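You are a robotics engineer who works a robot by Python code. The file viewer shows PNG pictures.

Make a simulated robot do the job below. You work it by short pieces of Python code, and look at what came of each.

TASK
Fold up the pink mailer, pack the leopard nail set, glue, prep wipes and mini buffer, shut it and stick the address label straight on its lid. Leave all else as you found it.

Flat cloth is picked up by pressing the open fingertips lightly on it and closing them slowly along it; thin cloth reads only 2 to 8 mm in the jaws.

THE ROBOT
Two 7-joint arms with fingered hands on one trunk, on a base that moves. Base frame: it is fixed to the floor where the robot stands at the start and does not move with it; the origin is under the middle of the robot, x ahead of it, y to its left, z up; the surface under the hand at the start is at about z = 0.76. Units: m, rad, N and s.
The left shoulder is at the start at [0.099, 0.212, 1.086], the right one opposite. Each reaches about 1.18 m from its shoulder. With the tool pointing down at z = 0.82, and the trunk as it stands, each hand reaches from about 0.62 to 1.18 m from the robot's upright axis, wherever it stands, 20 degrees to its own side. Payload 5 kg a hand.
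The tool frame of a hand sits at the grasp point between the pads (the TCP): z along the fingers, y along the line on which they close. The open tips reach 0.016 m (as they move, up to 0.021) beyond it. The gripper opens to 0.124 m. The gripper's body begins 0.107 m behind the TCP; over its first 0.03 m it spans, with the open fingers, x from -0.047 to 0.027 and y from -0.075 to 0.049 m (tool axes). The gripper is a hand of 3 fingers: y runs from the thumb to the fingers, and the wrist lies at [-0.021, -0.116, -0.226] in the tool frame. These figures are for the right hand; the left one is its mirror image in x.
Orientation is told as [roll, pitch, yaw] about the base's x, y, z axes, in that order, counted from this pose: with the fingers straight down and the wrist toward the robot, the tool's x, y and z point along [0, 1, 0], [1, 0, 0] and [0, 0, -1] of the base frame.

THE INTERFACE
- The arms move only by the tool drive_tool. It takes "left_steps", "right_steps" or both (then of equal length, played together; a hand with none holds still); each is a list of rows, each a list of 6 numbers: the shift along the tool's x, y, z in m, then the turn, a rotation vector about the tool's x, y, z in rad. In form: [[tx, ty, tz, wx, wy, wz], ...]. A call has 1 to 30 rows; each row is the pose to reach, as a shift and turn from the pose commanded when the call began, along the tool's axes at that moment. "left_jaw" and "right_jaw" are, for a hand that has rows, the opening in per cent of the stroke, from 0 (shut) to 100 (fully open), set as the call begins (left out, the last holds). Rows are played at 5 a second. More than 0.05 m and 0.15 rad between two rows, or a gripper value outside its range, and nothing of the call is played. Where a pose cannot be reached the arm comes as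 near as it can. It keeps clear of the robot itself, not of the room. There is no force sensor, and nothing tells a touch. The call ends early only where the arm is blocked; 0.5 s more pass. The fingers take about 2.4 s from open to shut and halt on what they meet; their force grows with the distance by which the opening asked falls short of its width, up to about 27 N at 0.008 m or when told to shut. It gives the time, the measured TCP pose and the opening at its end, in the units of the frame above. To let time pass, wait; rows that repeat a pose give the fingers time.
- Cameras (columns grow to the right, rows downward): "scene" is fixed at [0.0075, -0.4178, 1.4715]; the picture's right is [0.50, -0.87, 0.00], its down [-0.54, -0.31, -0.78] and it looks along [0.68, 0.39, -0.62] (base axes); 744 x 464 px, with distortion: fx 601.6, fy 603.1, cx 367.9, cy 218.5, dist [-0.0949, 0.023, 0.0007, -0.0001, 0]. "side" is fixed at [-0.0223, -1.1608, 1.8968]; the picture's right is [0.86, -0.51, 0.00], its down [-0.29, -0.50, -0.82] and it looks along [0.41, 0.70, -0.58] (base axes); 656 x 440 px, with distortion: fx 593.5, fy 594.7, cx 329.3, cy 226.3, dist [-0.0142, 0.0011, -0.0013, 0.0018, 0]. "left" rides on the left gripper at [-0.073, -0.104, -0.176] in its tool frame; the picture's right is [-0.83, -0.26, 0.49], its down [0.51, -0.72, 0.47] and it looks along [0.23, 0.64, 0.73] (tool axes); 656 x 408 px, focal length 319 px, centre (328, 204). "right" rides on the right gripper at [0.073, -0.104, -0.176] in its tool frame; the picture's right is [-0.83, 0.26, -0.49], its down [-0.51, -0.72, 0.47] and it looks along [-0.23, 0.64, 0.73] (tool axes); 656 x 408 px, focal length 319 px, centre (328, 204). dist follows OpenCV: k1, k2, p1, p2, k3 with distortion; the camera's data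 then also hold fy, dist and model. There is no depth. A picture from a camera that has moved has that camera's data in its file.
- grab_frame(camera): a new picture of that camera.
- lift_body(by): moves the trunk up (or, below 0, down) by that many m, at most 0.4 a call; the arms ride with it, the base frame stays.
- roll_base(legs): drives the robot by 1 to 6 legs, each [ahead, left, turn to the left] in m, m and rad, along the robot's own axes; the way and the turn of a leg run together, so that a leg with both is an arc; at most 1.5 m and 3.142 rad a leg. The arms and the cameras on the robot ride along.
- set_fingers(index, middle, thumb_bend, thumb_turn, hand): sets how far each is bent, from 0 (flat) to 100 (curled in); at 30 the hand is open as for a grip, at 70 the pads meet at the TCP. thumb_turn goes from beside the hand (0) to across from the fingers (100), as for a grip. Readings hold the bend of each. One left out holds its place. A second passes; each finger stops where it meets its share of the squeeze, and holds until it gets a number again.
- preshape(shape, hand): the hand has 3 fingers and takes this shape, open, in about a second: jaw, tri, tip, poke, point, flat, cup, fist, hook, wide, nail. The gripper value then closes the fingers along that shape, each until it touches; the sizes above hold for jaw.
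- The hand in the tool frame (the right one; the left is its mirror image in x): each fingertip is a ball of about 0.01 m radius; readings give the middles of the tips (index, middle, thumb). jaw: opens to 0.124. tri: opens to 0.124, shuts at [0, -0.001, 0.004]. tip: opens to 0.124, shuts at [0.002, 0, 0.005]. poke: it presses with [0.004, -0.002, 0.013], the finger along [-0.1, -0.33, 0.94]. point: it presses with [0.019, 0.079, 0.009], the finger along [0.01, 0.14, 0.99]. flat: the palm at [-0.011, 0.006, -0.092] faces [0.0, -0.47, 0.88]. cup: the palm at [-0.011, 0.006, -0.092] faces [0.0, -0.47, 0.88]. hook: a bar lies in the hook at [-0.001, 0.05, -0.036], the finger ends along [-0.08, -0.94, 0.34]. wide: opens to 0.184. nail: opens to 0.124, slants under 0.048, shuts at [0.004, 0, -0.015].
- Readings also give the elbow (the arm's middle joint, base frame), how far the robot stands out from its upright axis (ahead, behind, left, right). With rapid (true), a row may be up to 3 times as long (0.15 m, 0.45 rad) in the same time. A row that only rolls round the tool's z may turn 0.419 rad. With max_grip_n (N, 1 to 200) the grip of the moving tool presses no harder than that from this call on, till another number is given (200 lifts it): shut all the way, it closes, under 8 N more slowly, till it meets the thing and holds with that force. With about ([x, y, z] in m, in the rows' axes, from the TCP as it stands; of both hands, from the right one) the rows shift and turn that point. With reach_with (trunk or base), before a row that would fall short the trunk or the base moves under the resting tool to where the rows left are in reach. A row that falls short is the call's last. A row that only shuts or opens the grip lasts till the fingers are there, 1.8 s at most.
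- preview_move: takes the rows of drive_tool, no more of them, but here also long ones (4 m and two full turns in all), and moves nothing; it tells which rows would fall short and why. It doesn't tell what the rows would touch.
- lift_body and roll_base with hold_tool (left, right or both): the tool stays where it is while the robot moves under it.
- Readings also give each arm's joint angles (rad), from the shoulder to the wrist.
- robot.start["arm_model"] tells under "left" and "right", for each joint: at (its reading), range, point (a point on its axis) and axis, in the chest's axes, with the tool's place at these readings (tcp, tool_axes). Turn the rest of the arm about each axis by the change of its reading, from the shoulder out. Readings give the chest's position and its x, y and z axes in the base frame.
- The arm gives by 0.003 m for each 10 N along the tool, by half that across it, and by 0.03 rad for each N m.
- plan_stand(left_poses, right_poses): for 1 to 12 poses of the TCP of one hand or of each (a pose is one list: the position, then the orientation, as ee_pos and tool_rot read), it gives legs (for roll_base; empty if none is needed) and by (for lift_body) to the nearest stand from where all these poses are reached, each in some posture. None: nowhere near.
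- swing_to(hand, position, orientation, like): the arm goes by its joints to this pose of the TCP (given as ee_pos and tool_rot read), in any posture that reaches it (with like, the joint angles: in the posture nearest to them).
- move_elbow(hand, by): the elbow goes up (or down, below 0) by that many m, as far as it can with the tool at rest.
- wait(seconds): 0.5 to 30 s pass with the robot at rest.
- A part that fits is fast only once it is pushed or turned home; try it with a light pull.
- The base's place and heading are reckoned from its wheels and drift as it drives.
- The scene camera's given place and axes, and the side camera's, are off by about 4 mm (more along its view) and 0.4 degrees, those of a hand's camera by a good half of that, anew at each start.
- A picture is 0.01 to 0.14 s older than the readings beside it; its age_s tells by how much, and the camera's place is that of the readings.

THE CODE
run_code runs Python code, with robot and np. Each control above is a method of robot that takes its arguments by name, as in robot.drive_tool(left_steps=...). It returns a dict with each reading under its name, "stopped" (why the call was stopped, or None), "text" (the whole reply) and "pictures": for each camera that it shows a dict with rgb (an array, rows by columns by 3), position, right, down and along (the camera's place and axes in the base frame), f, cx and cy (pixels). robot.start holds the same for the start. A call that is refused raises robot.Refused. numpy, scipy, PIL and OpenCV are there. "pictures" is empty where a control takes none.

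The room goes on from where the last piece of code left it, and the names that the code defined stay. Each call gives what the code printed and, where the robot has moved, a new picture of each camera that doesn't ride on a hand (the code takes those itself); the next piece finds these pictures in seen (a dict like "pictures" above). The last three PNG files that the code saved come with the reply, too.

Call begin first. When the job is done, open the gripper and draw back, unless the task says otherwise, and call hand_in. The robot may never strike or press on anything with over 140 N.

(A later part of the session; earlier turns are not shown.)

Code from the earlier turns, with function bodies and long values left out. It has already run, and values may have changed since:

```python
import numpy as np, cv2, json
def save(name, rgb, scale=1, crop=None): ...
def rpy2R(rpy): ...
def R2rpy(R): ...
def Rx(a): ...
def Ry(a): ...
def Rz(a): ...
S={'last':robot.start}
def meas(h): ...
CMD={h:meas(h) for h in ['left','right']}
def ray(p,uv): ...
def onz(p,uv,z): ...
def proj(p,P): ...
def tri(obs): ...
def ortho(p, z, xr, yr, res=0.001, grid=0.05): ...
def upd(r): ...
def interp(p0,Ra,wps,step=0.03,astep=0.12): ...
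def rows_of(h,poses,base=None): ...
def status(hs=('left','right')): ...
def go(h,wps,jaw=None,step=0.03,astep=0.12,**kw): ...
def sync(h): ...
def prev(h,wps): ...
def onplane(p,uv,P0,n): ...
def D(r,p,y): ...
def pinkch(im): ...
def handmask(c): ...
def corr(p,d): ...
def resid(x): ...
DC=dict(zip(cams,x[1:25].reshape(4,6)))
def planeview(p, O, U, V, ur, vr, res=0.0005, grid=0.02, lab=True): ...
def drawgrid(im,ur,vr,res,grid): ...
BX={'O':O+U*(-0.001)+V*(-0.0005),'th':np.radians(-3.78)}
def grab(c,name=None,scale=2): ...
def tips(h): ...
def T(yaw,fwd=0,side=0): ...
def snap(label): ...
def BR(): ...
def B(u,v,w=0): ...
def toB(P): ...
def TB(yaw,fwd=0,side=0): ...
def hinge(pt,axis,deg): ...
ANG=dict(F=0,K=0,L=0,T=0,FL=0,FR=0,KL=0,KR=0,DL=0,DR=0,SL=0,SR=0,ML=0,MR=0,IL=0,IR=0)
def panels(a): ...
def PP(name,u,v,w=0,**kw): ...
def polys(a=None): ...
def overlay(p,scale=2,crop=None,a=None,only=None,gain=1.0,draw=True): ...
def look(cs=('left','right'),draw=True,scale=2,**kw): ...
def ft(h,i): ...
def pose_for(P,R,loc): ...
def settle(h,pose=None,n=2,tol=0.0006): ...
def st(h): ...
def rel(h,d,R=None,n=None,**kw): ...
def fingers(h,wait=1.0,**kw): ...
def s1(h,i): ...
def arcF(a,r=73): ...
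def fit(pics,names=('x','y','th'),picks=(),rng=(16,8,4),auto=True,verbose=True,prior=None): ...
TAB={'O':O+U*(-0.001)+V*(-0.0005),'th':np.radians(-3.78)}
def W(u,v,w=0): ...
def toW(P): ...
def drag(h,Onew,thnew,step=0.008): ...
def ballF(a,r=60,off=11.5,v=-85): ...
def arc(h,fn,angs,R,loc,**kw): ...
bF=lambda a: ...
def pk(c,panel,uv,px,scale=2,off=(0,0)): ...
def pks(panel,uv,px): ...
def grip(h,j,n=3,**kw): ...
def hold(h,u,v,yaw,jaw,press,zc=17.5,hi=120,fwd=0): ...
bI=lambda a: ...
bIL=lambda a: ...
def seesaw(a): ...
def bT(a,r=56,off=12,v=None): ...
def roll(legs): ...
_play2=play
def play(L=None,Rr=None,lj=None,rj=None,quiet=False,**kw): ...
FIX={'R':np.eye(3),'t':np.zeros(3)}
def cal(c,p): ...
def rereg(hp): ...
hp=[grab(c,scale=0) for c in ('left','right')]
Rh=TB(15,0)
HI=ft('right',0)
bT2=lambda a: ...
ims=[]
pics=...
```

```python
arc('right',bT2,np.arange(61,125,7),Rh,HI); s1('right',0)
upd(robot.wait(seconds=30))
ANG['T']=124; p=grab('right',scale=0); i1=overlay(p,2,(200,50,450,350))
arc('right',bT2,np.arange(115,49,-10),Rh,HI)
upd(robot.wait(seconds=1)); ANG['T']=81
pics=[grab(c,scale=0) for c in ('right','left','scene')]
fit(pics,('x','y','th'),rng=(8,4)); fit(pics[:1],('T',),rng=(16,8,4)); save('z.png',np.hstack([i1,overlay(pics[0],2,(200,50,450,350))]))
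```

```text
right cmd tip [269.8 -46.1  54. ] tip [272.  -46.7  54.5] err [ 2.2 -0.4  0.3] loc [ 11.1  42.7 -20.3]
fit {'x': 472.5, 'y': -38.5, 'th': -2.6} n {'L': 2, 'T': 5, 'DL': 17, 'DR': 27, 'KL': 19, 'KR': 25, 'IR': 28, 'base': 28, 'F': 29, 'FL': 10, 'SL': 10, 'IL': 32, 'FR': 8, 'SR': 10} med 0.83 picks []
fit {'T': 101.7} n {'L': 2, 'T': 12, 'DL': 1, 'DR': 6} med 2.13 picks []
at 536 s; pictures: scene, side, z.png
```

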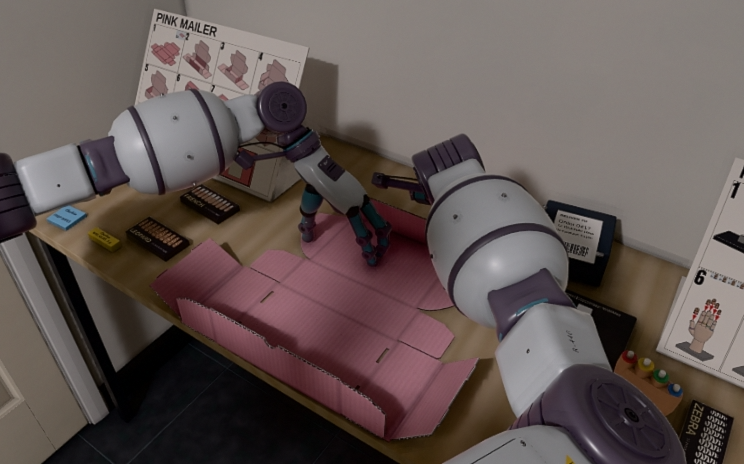

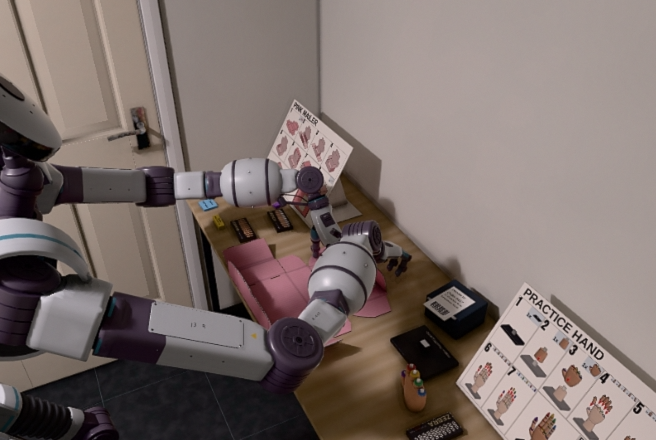

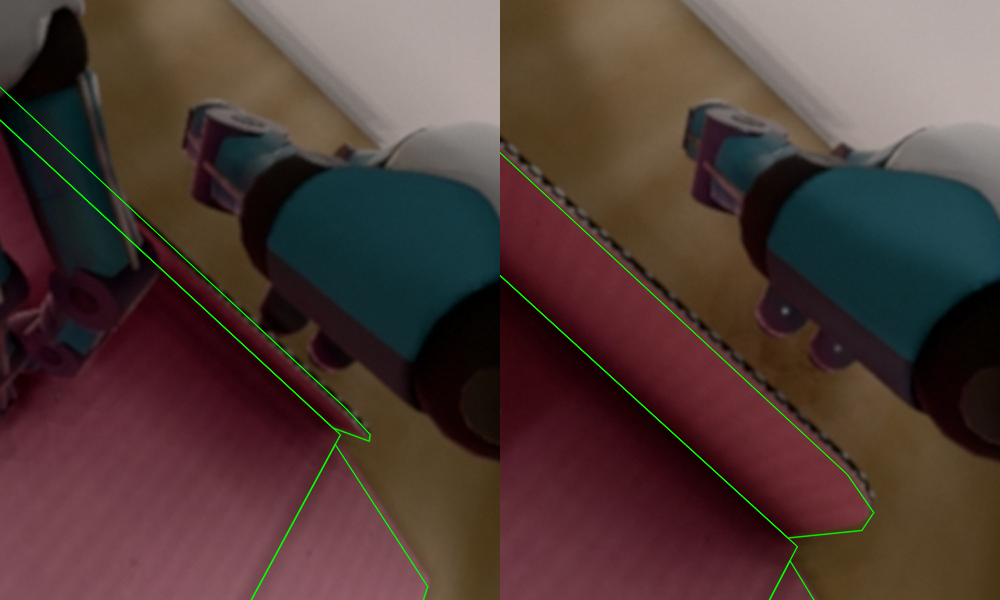

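```python
rel('right',(20,0,10)); rel('right',(0,-40,100))
upd(robot.preshape(shape='point',hand='right')); upd(robot.wait(seconds=2)); IX=ft('right',0); print(S['last']['right_fingertips'])
Rq=TB(15,10)
bTi=lambda a: PP('T',291+55,-55,11.8,T=a)
go('right',[pose_for(B(255,-60,130),Rq,IX),pose_for(B(255,-55,52),Rq,IX)],quiet=True); settle('right',tol=0.0015); st('right')
def Tmeas():
    pics=[grab(c,scale=0) for c in ('right','side')]
    fit(pics[:1],('T',),rng=(25,12,6,3)); return overlay(pics[0],2,(150,50,450,350))
ims=[]
for w_,guess in ((0.5,75),(30,60)):
    arc('right',bTi,np.arange(100,33,-6),Rq,IX); s1('right',0)
    upd(robot.wait(seconds=w_))
    arc('right',bTi,np.arange(40,101,10),Rq,IX); upd(robot.wait(seconds=0.5))
    ANG['T']=guess; ims.append(Tmeas())
save('z.png',np.hstack(ims))
```

```text
[[0.0191, 0.0771, -0.0001], [-0.0146, -0.0078, -0.0681], [0.0236, 0.0374, -0.0328]]
right tcpB [185.9 -92.8  38.8] err [-0.7  0.3  0.3] ang [ 0.2  0.3 -0.4] tipsB [[254.6, -55.2, 52.1], [171.0, -112.1, 104.5], [210.3, -62.3, 77.6]] loc [[19.1, 77.1, -0.1], [-14.6, -7.8, -68.1], [23.6, 37.4, -32.8]]
right cmd tip [331.3 -54.6  41.4] tip [328.6 -57.2  42.2] err [-2.9 -2.2  0.5] loc [19.1 78.6 -0.7]
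fit {'T': 81.3} n {'T': 15, 'DL': 10, 'KR': 2, 'DR': 12} med 0.28 picks []
right cmd tip [329.8 -54.6  40.6] tip [328.1 -56.1  40.3] err [-1.9 -1.1 -0.6] loc [19.5 77.  -0.2]
fit {'T': 41.6} n {'T': 17, 'DL': 10, 'KR': 2, 'DR': 17} med 0.64 picks []
at 587 s; pictures: scene, side, z.png
```

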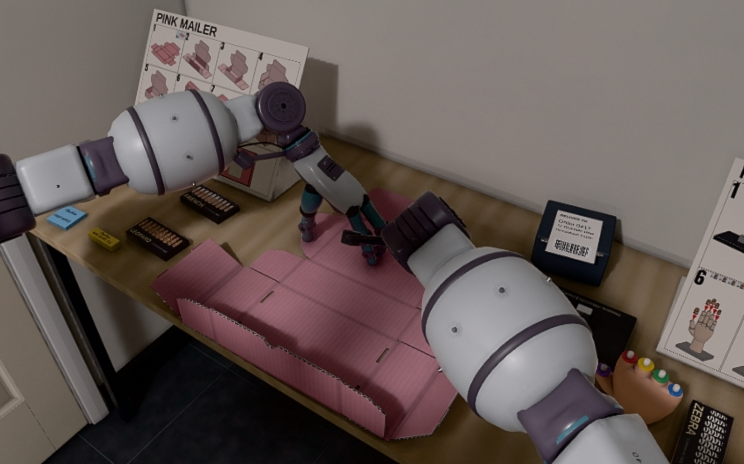

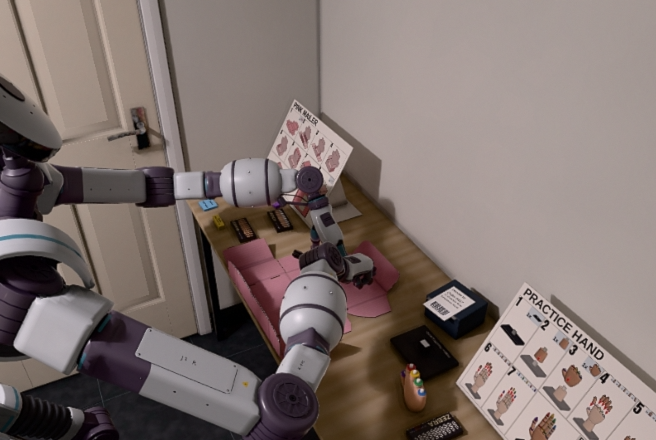

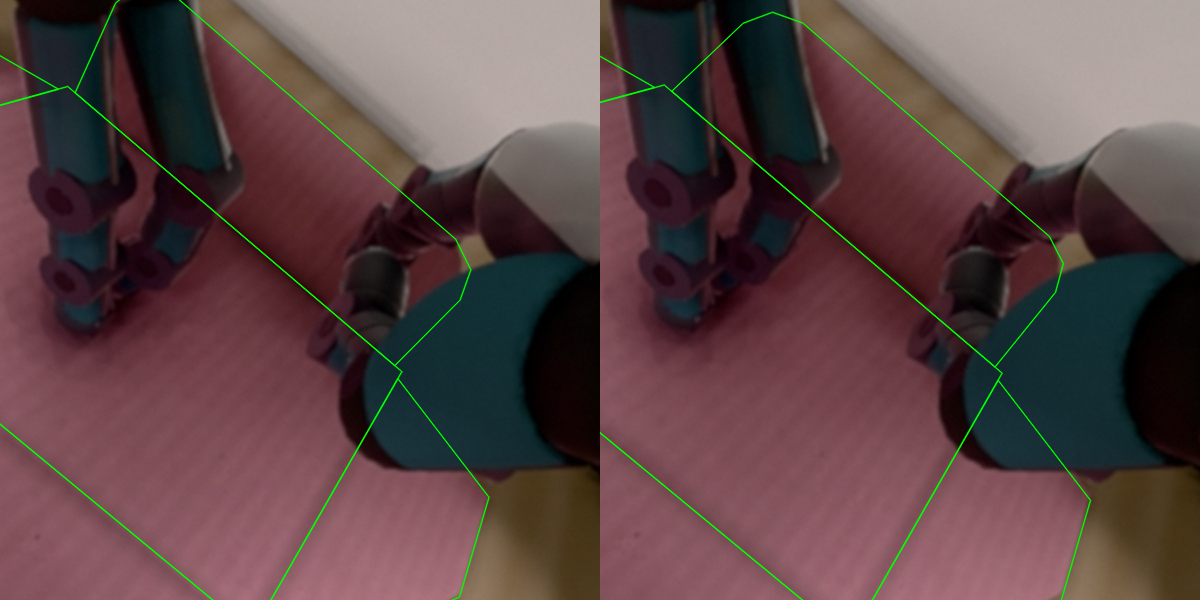

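```python
go('right',[pose_for(B(255,-60,130),Rq,IX),(B(190,-250,150),TB(50,0))],quiet=True)
upd(robot.preshape(shape='jaw',hand='right'))
go('left',[(B(196,75,110),TB(-84)),(B(140,170,150),TB(-45))],quiet=True)
ANG['T']=62
pics=[grab(c,scale=0) for c in ('left','right','scene','side')]
fit(pics,('x','y','th'),rng=(8,4)); fit(pics,('x','y','th','T'),rng=(20,12,6,3))
look(('right','left'))
```

```text
fit {'x': 472.6, 'y': -39.0, 'th': -2.4} n {'L': 9, 'T': 98, 'KL': 48, 'DL': 90, 'SL': 18, 'IL': 61, 'KR': 40, 'DR': 70, 'SR': 34, 'IR': 71, 'base': 56, 'F': 62, 'FL': 23, 'FR': 19, 'MR': 27} med 0.9 picks []
fit {'x': 472.3, 'y': -39.0, 'th': -2.3, 'T': 43.4} n {'K': 1, 'L': 8, 'T': 101, 'KL': 48, 'DL': 89, 'SL': 16, 'IL': 61, 'KR': 40, 'DR': 69, 'SR': 32, 'IR': 75, 'base': 54, 'F': 62, 'FL': 20, 'FR': 19, 'MR': 27} med 0.8 picks []
at 599 s; pictures: scene, side, v_right.png, v_left.png
```

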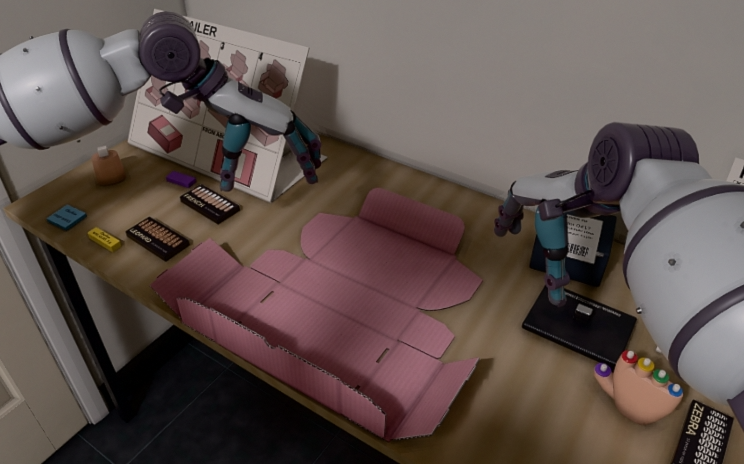

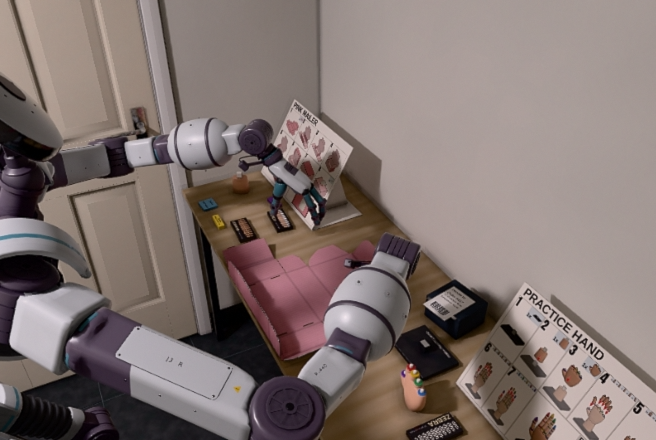

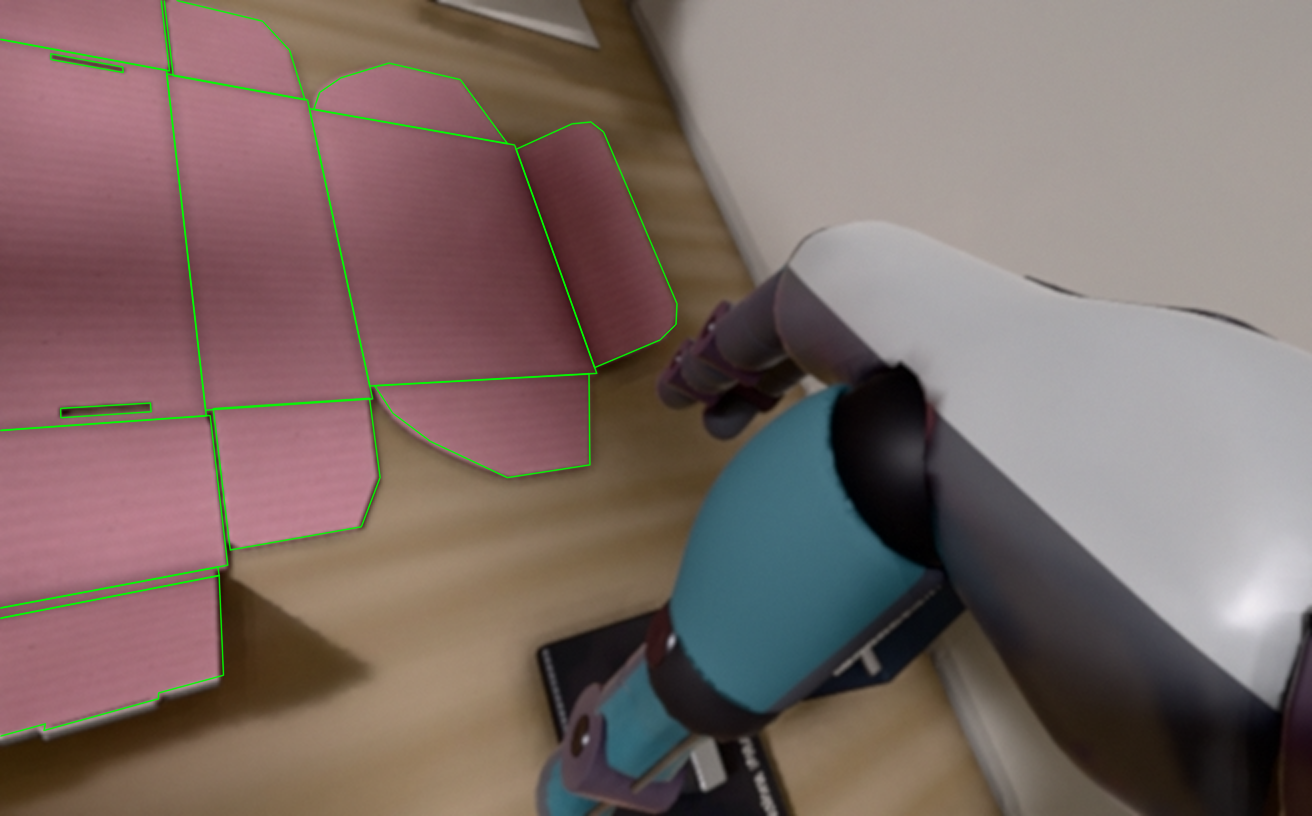

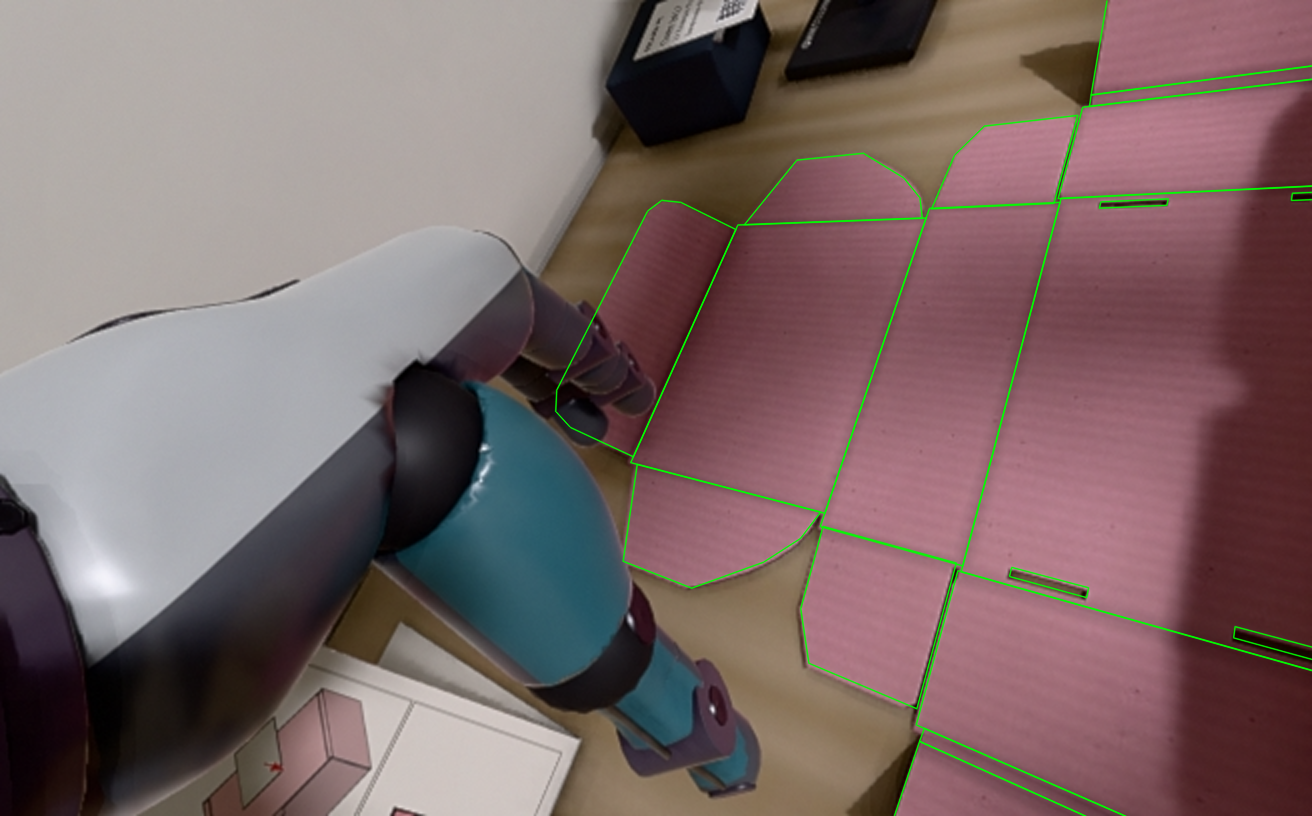

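```python
vP=-55
def pinchK(K,tilt=None):
    L=min(0.74*K,27); Tt=43+min(4,K/8)
    P=PP('T',291+45,vP,0,K=K,L=L,T=Tt)
    if tilt is None: tilt=-26+(K+L)/115*78
    R=TB(0,tilt)
    return pose_for(P,R,[0,0,0.004])
Ks=[0,10,25,40,55,70,88]
print(prev('right',[pinchK(k) for k in Ks]))
print(prev('left',(B(-36,62,10),TB(-72))))
for k in Ks: print(k,toB(pinchK(k)[0]).round(0))
```

```text
every row is in reach
right fingertips at the last pose, as now bent (base frame): [[0.487, -0.088, 1.035], [0.486, -0.111, 1.035], [0.396, -0.092, 0.924]]
every row is in reach
left fingertips at the last pose, as now bent (base frame): [[0.447, -0.042, 0.766], [0.47, -0.035, 0.766], [0.42, 0.09, 0.767]]
0 [326. -55.  34.]
10 [306. -55.  99.]
25 [245. -55. 179.]
40 [167. -55. 224.]
55 [106. -55. 241.]
70 [ 43. -55. 241.]
88 [-30. -55. 220.]
at 601 s; pictures: scene, side
```

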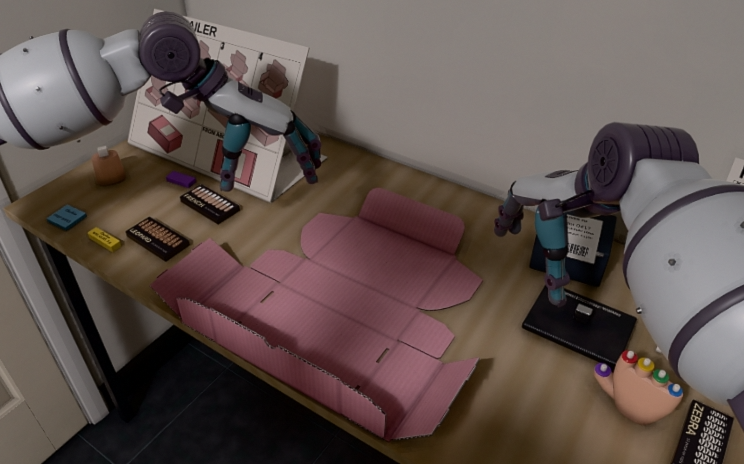

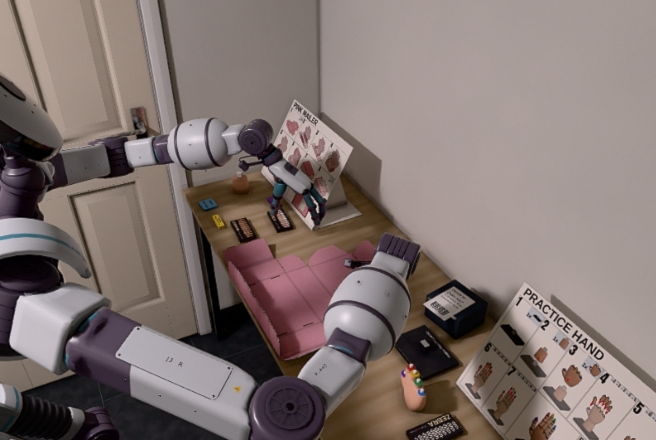

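```python
import time
print(ANG); print(BX)
st('left'); st('right')
look(['scene','side','right'])
```

```text
{'F': 90, 'K': 0, 'L': 0, 'T': 43.36450622840292, 'FL': 0, 'FR': 0, 'KL': 0, 'KR': 0, 'DL': 0, 'DR': 0, 'SL': 0, 'SR': 0, 'ML': 25, 'MR': 40, 'IL': 6, 'IR': 7}
{'O': array([ 0.4723, -0.039 ,  0.7608]), 'th': np.float64(-0.04061499588201341)}
left tcpB [140.  170.2 153.7] err [-1.1  0.5  3.7] ang [-0.1  0.   0. ] tipsB [[181.3, 116.5, 149.0], [197.4, 134.5, 148.6], [92.1, 217.8, 148.8]] loc [[-8.5, 67.2, 4.8], [15.7, 65.7, 5.1], [-0.6, -67.6, 4.8]]
right tcpB [ 187.8 -252.9  148.7] err [-1.1 -2.3 -1.3] ang [ 0.2 -0.1 -0.2] tipsB [[227.6, -193.8, 144.7], [245.0, -208.1, 145.2], [140.8, -308.0, 146.3]] loc [[8.1, 70.8, 4.3], [-14.5, 71.2, 3.8], [0.0, -72.4, 2.1]]
at 606 s; pictures: v_scene.png, v_side.png, v_right.png
```

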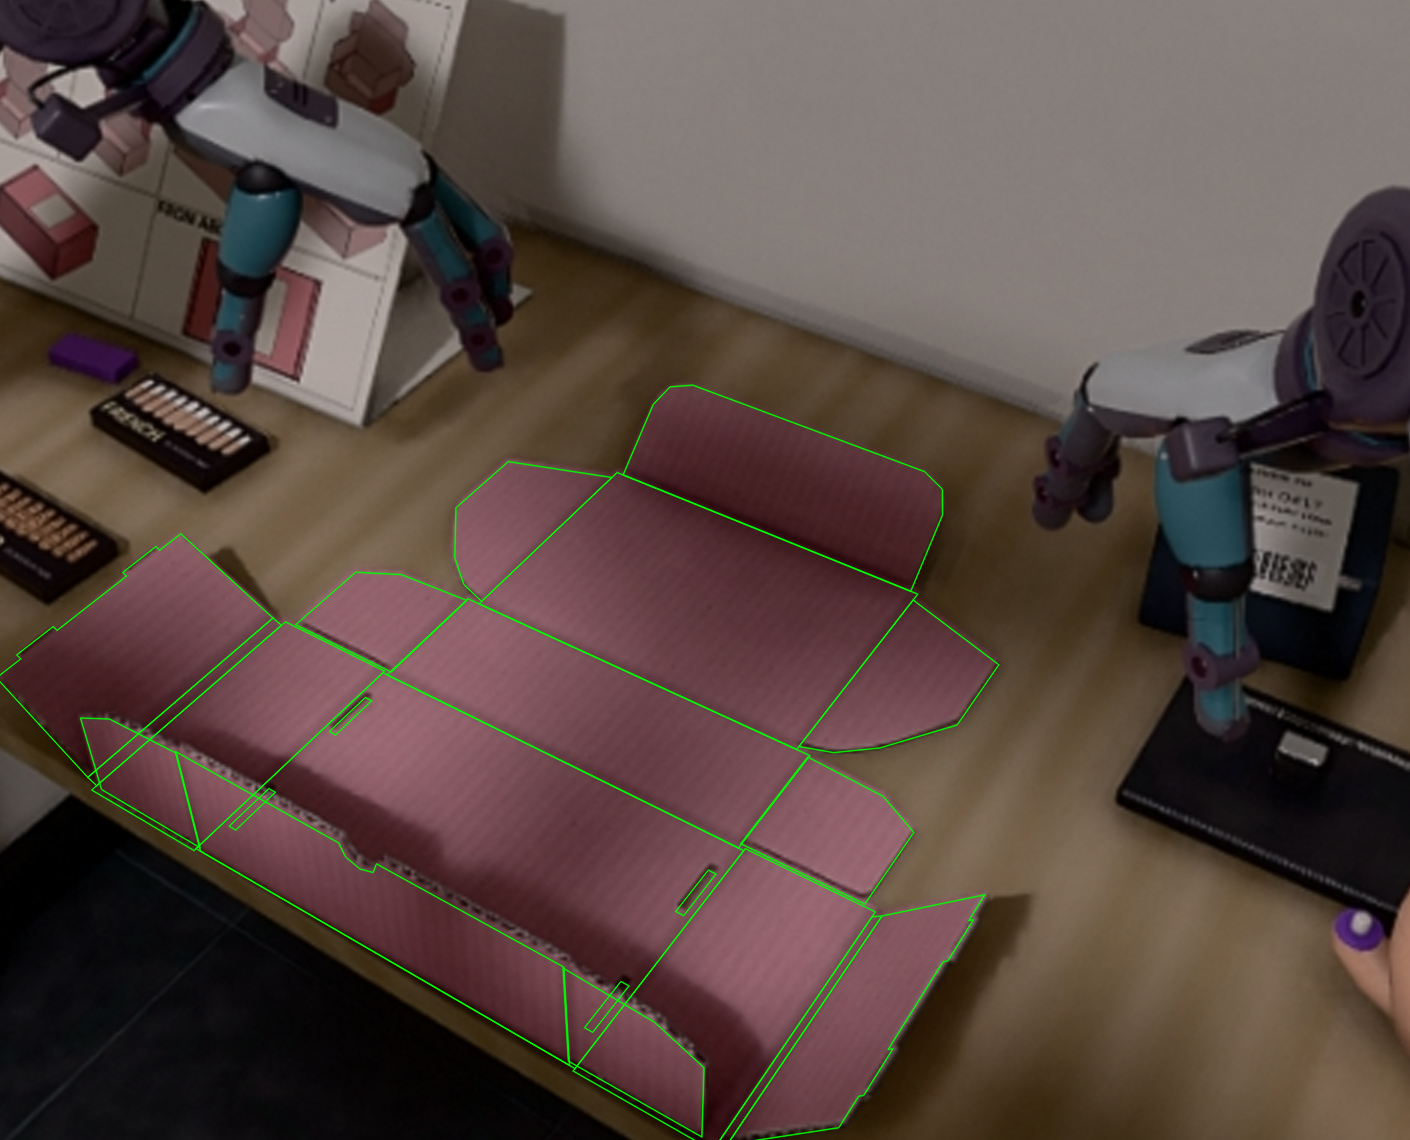

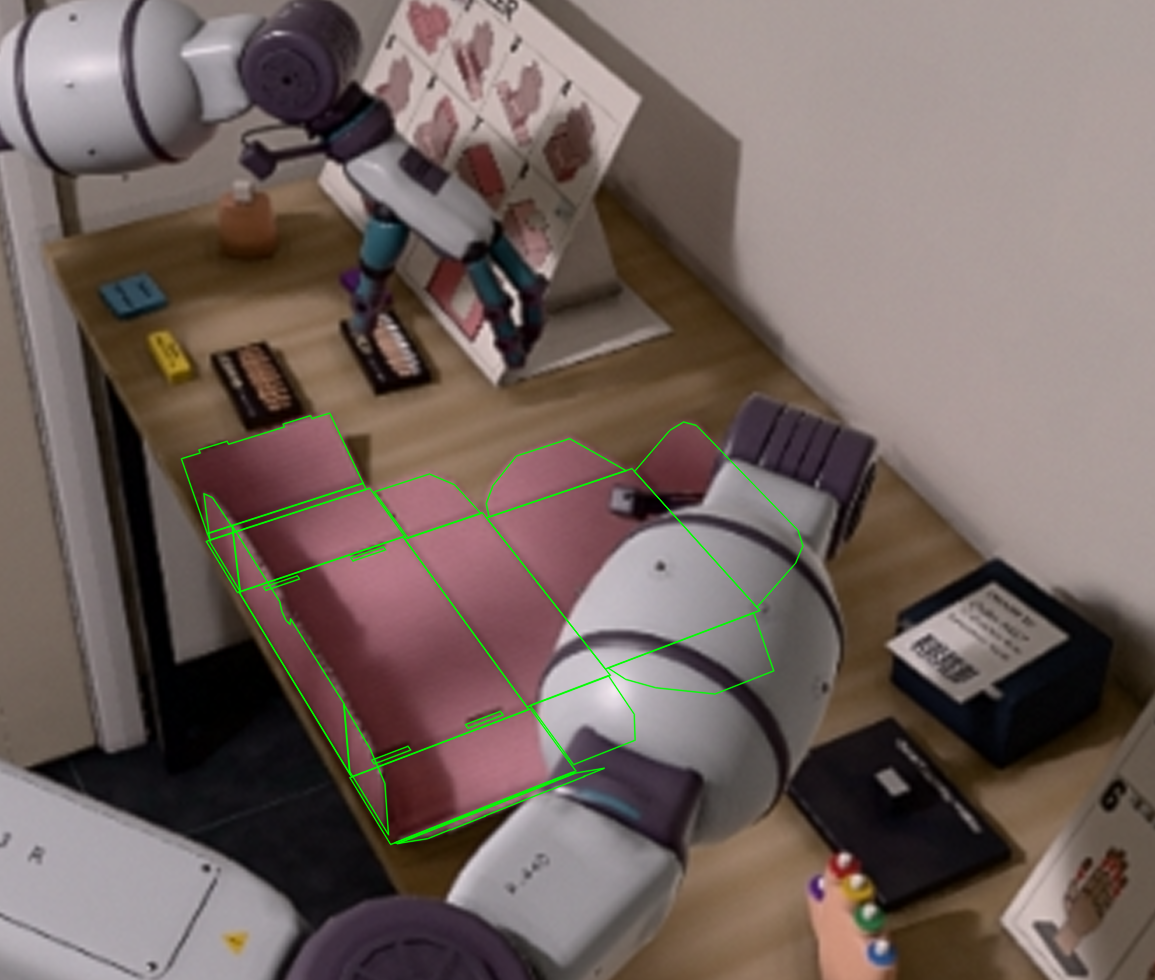

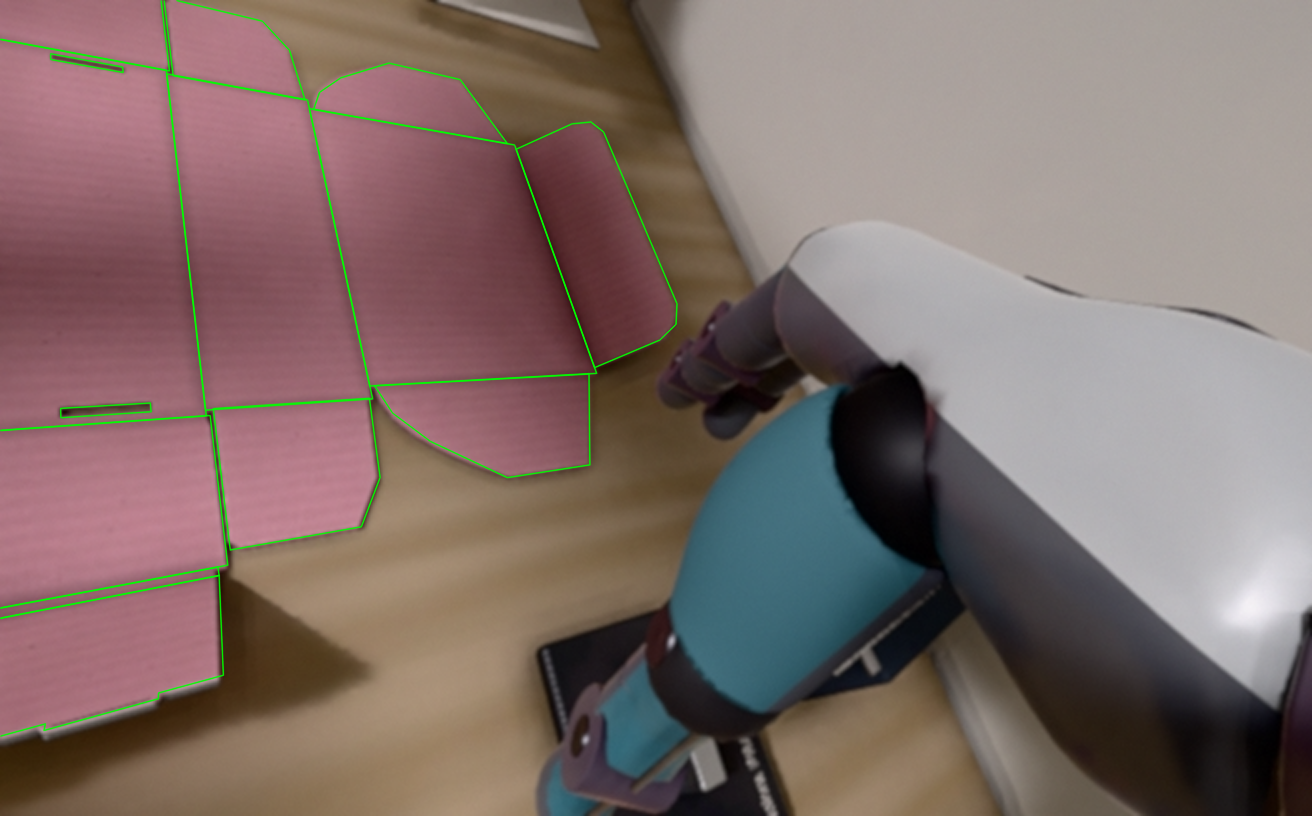

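```python
print(vP)
for K in [0,15,30,45,60,75,88]:
    p,R=pinchK(K); print(K,toB(p).round(1))
print(S['last']['left_elbow'],S['last']['right_elbow'])
print(S['last'].keys())
```

```text
-55
0 [325.7 -55.   34.3]
15 [289.1 -55.  128.7]
30 [218.  -55.  198.5]
45 [146.9 -55.  231.5]
60 [ 84.8 -55.  242.7]
75 [ 21.9 -55.  237.5]
88 [-30.  -55.  219.9]
[0.2032, 0.4761, 1.0578] [0.2073, -0.6297, 1.1135]
dict_keys(['stopped', 'text', 'time', 'left_ee_pos', 'left_tool_rot', 'left_finger_gap', 'left_shape', 'left_bend', 'left_fingertips', 'left_joint angles', 'left_elbow', 'right_ee_pos', 'right_tool_rot', 'right_finger_gap', 'right_shape', 'right_bend', 'right_fingertips', 'right_joint angles', 'right_elbow', "left joints allow a turn about the tool's z of", 'trunk travel left (down, up)', 'robot x, y, heading', 'stands out', 'chest position', 'chest axes', 'pictures'])
at 606 s; pictures: none, as the robot has not moved
```

```python
p0,R0_=pinchK(0)
ok=go('right',[(B(300,-130,150),TB(0,-15)),(p0-R0_[:,2]*0.07,R0_)],jaw=30,quiet=True); st('right'); print(ok,S['last']['right_elbow'])
ok=go('left',(B(-36,62,150),TB(-72)),quiet=True); print(ok,S['last']['left_elbow'])
ok=ok and hold('left',-36,62,-72,92,9)
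print(S['last']['left_elbow'])
if ok:
    settle('right',tol=0.001)
    go('right',(p0,R0_),step=0.015,quiet=True); st('right')
look(['scene','side','right'])
```

```text
SHORT: ['right hand out of reach, approached as far as the arm can: row 12 (row 12: the arm is stretched; short by 0.008 m and 0.017 rad)']
right tcpB [351.1 -65.4  95.6] err [ -5.3 -10.4  -1.6] ang [ 0.  -0.6 -0.6] tipsB [[373.7, -57.4, 78.7], [375.3, -82.0, 79.3], [322.9, -64.4, 104.7]] loc [[8.2, 27.6, 5.6], [-16.4, 29.0, 4.2], [0.8, -29.4, 3.9]]
right tcpB [351.1 -65.4  95.6] err [0. 0. 0.] ang [0. 0. 0.] tipsB [[373.7, -57.4, 78.7], [375.3, -82.0, 79.3], [322.9, -64.4, 104.7]] loc [[8.2, 27.6, 5.6], [-16.4, 29.0, 4.2], [0.8, -29.4, 3.9]]
False [0.3767, -0.2118, 1.1681]
True [0.1753, 0.4934, 1.0383]
left tcpB [-36.3  62.1  16.8] err [-0.3  0.1  8.3] ang [-0.9 -0.7 -0.4] tipsB [[-24.1, -4.6, 13.2], [-1.3, 4.4, 14.5], [-56.8, 127.5, 12.1]] loc [[-8.5, 67.2, 4.8], [15.9, 65.5, 3.7], [0.2, -68.6, 3.4]]
[0.1422, 0.4858, 0.9907]
right tcpB [326.9 -52.9  36.7] err [1.2 2.1 2.4] ang [ 0.4 -0.1 -0.4] tipsB [[349.3, -44.7, 19.7], [351.0, -69.3, 20.2], [298.7, -52.0, 46.0]] loc [[8.2, 27.6, 5.6], [-16.4, 29.0, 4.2], [0.8, -29.4, 3.9]]
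at 621 s; pictures: scene, side, v_scene.png, v_side.png, v_right.png
```

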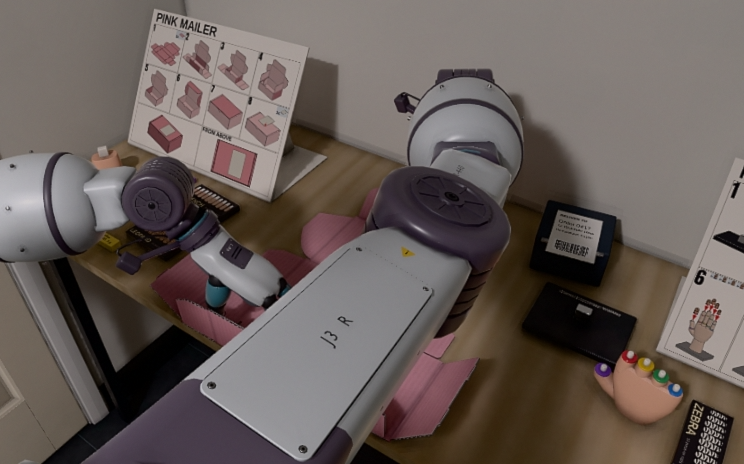

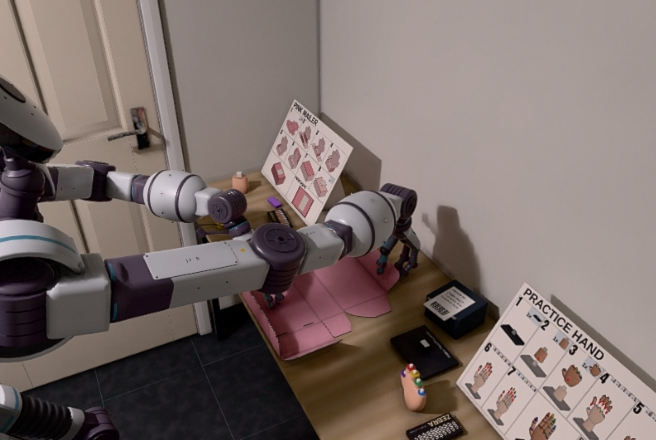

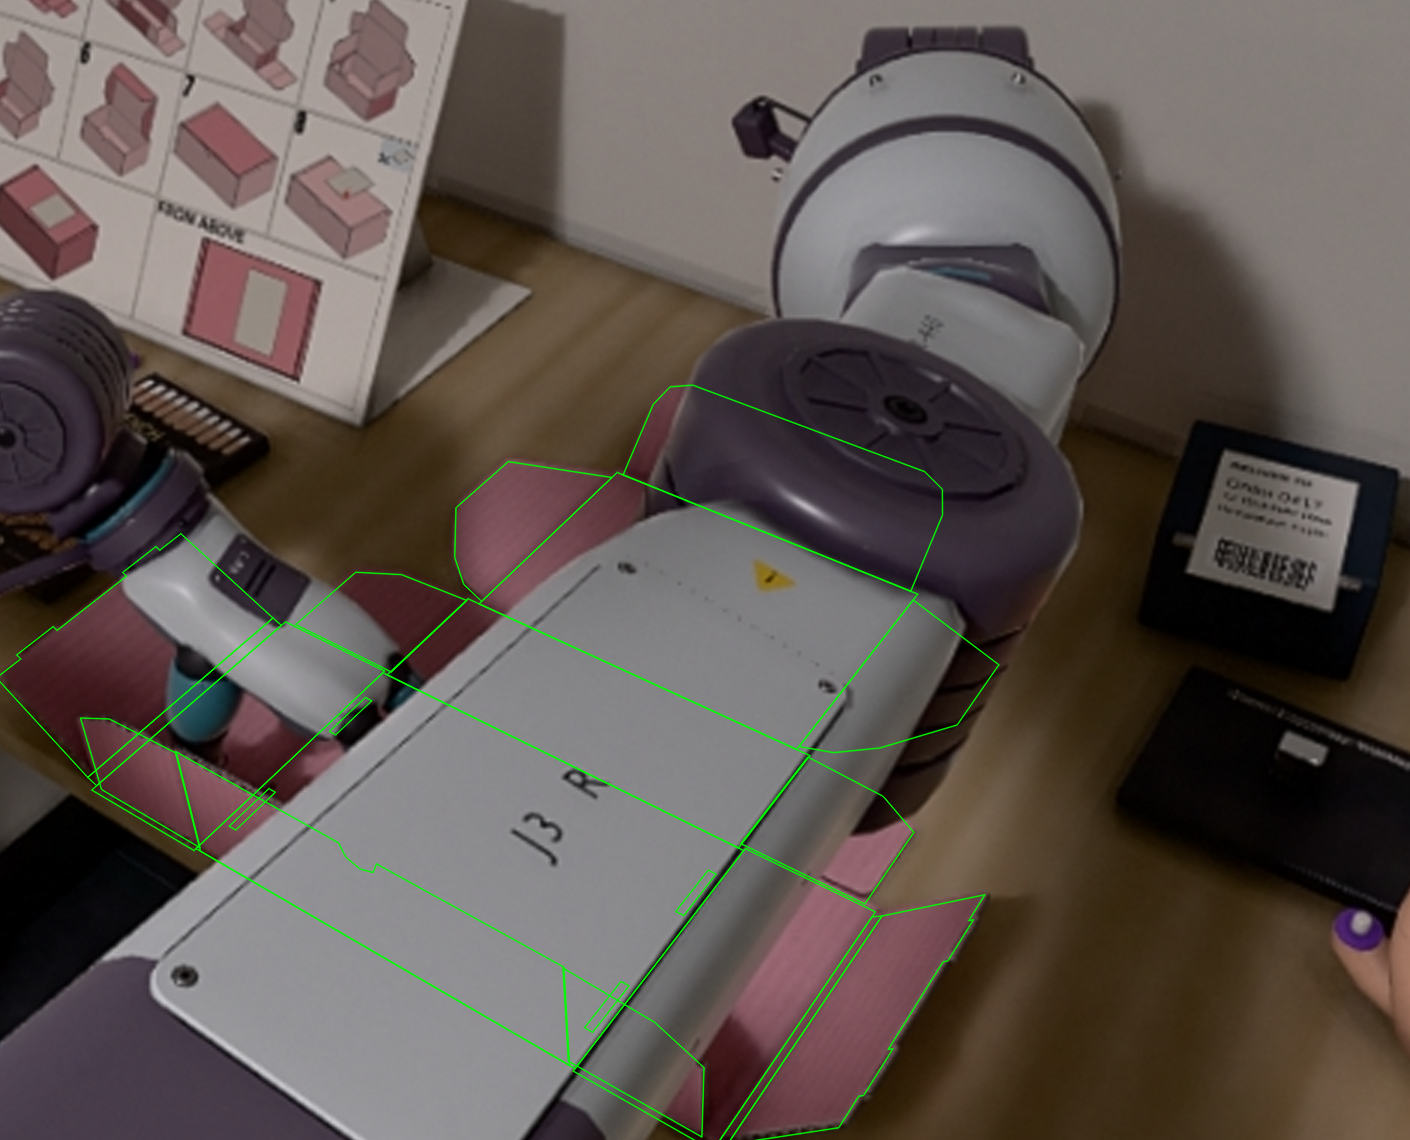

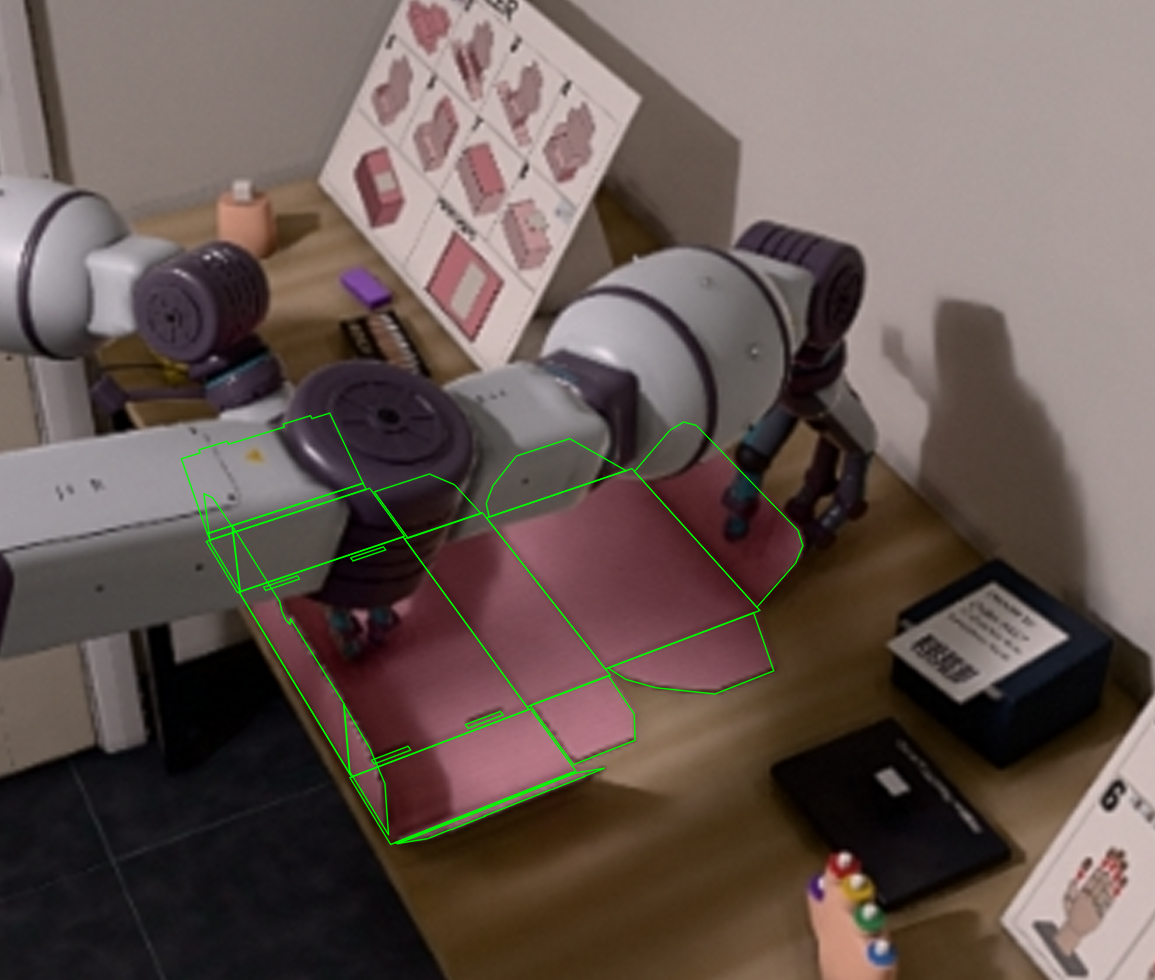

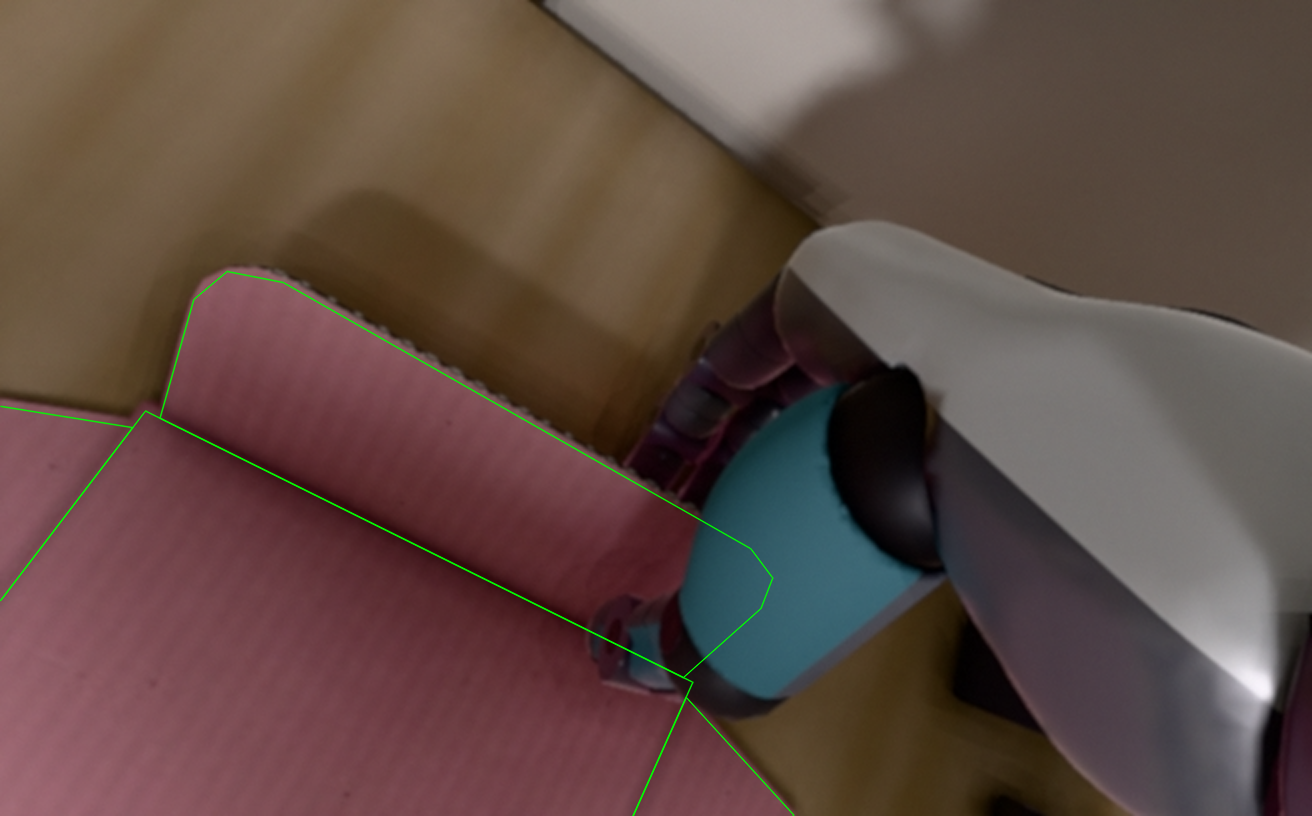

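```python
grip('right',0,n=6,max_grip_n=15)
ok=go('right',[pinchK(K) for K in range(3,46,3)],step=0.02,quiet=True); st('right'); st('left'); print(ok,S['last']['right_elbow'],S['last']['right_finger_gap'])
ANG.update(K=45,L=27,T=47)
look(['scene','side','left'])
```

```text
right gap 0.0009 loc [[7.3, 9.9, 4.3], [-14.6, 10.8, 3.8], [0.1, -8.5, 1.9]]
right tcpB [146.7 -54.  235.6] err [-0.3  1.   4.1] ang [ 0.4 -0.3 -0.1] tipsB [[156.7, -45.0, 235.2], [157.4, -69.6, 236.8], [139.5, -52.9, 229.6]] loc [[9.0, 9.0, 4.4], [-15.6, 10.4, 3.0], [1.1, -8.9, 2.7]]
left tcpB [-34.7  61.3  17. ] err [ 1.3 -0.7  8.5] ang [-1.  -0.8 -0.3] tipsB [[-22.3, -5.4, 13.5], [1.1, 2.4, 14.3], [-54.9, 124.7, 12.1]] loc [[-8.5, 67.2, 4.8], [16.2, 66.9, 4.3], [-0.1, -66.6, 3.5]]
True [0.294, -0.5397, 1.1403] 0.0003
at 630 s; pictures: scene, side, v_scene.png, v_side.png, v_left.png
```

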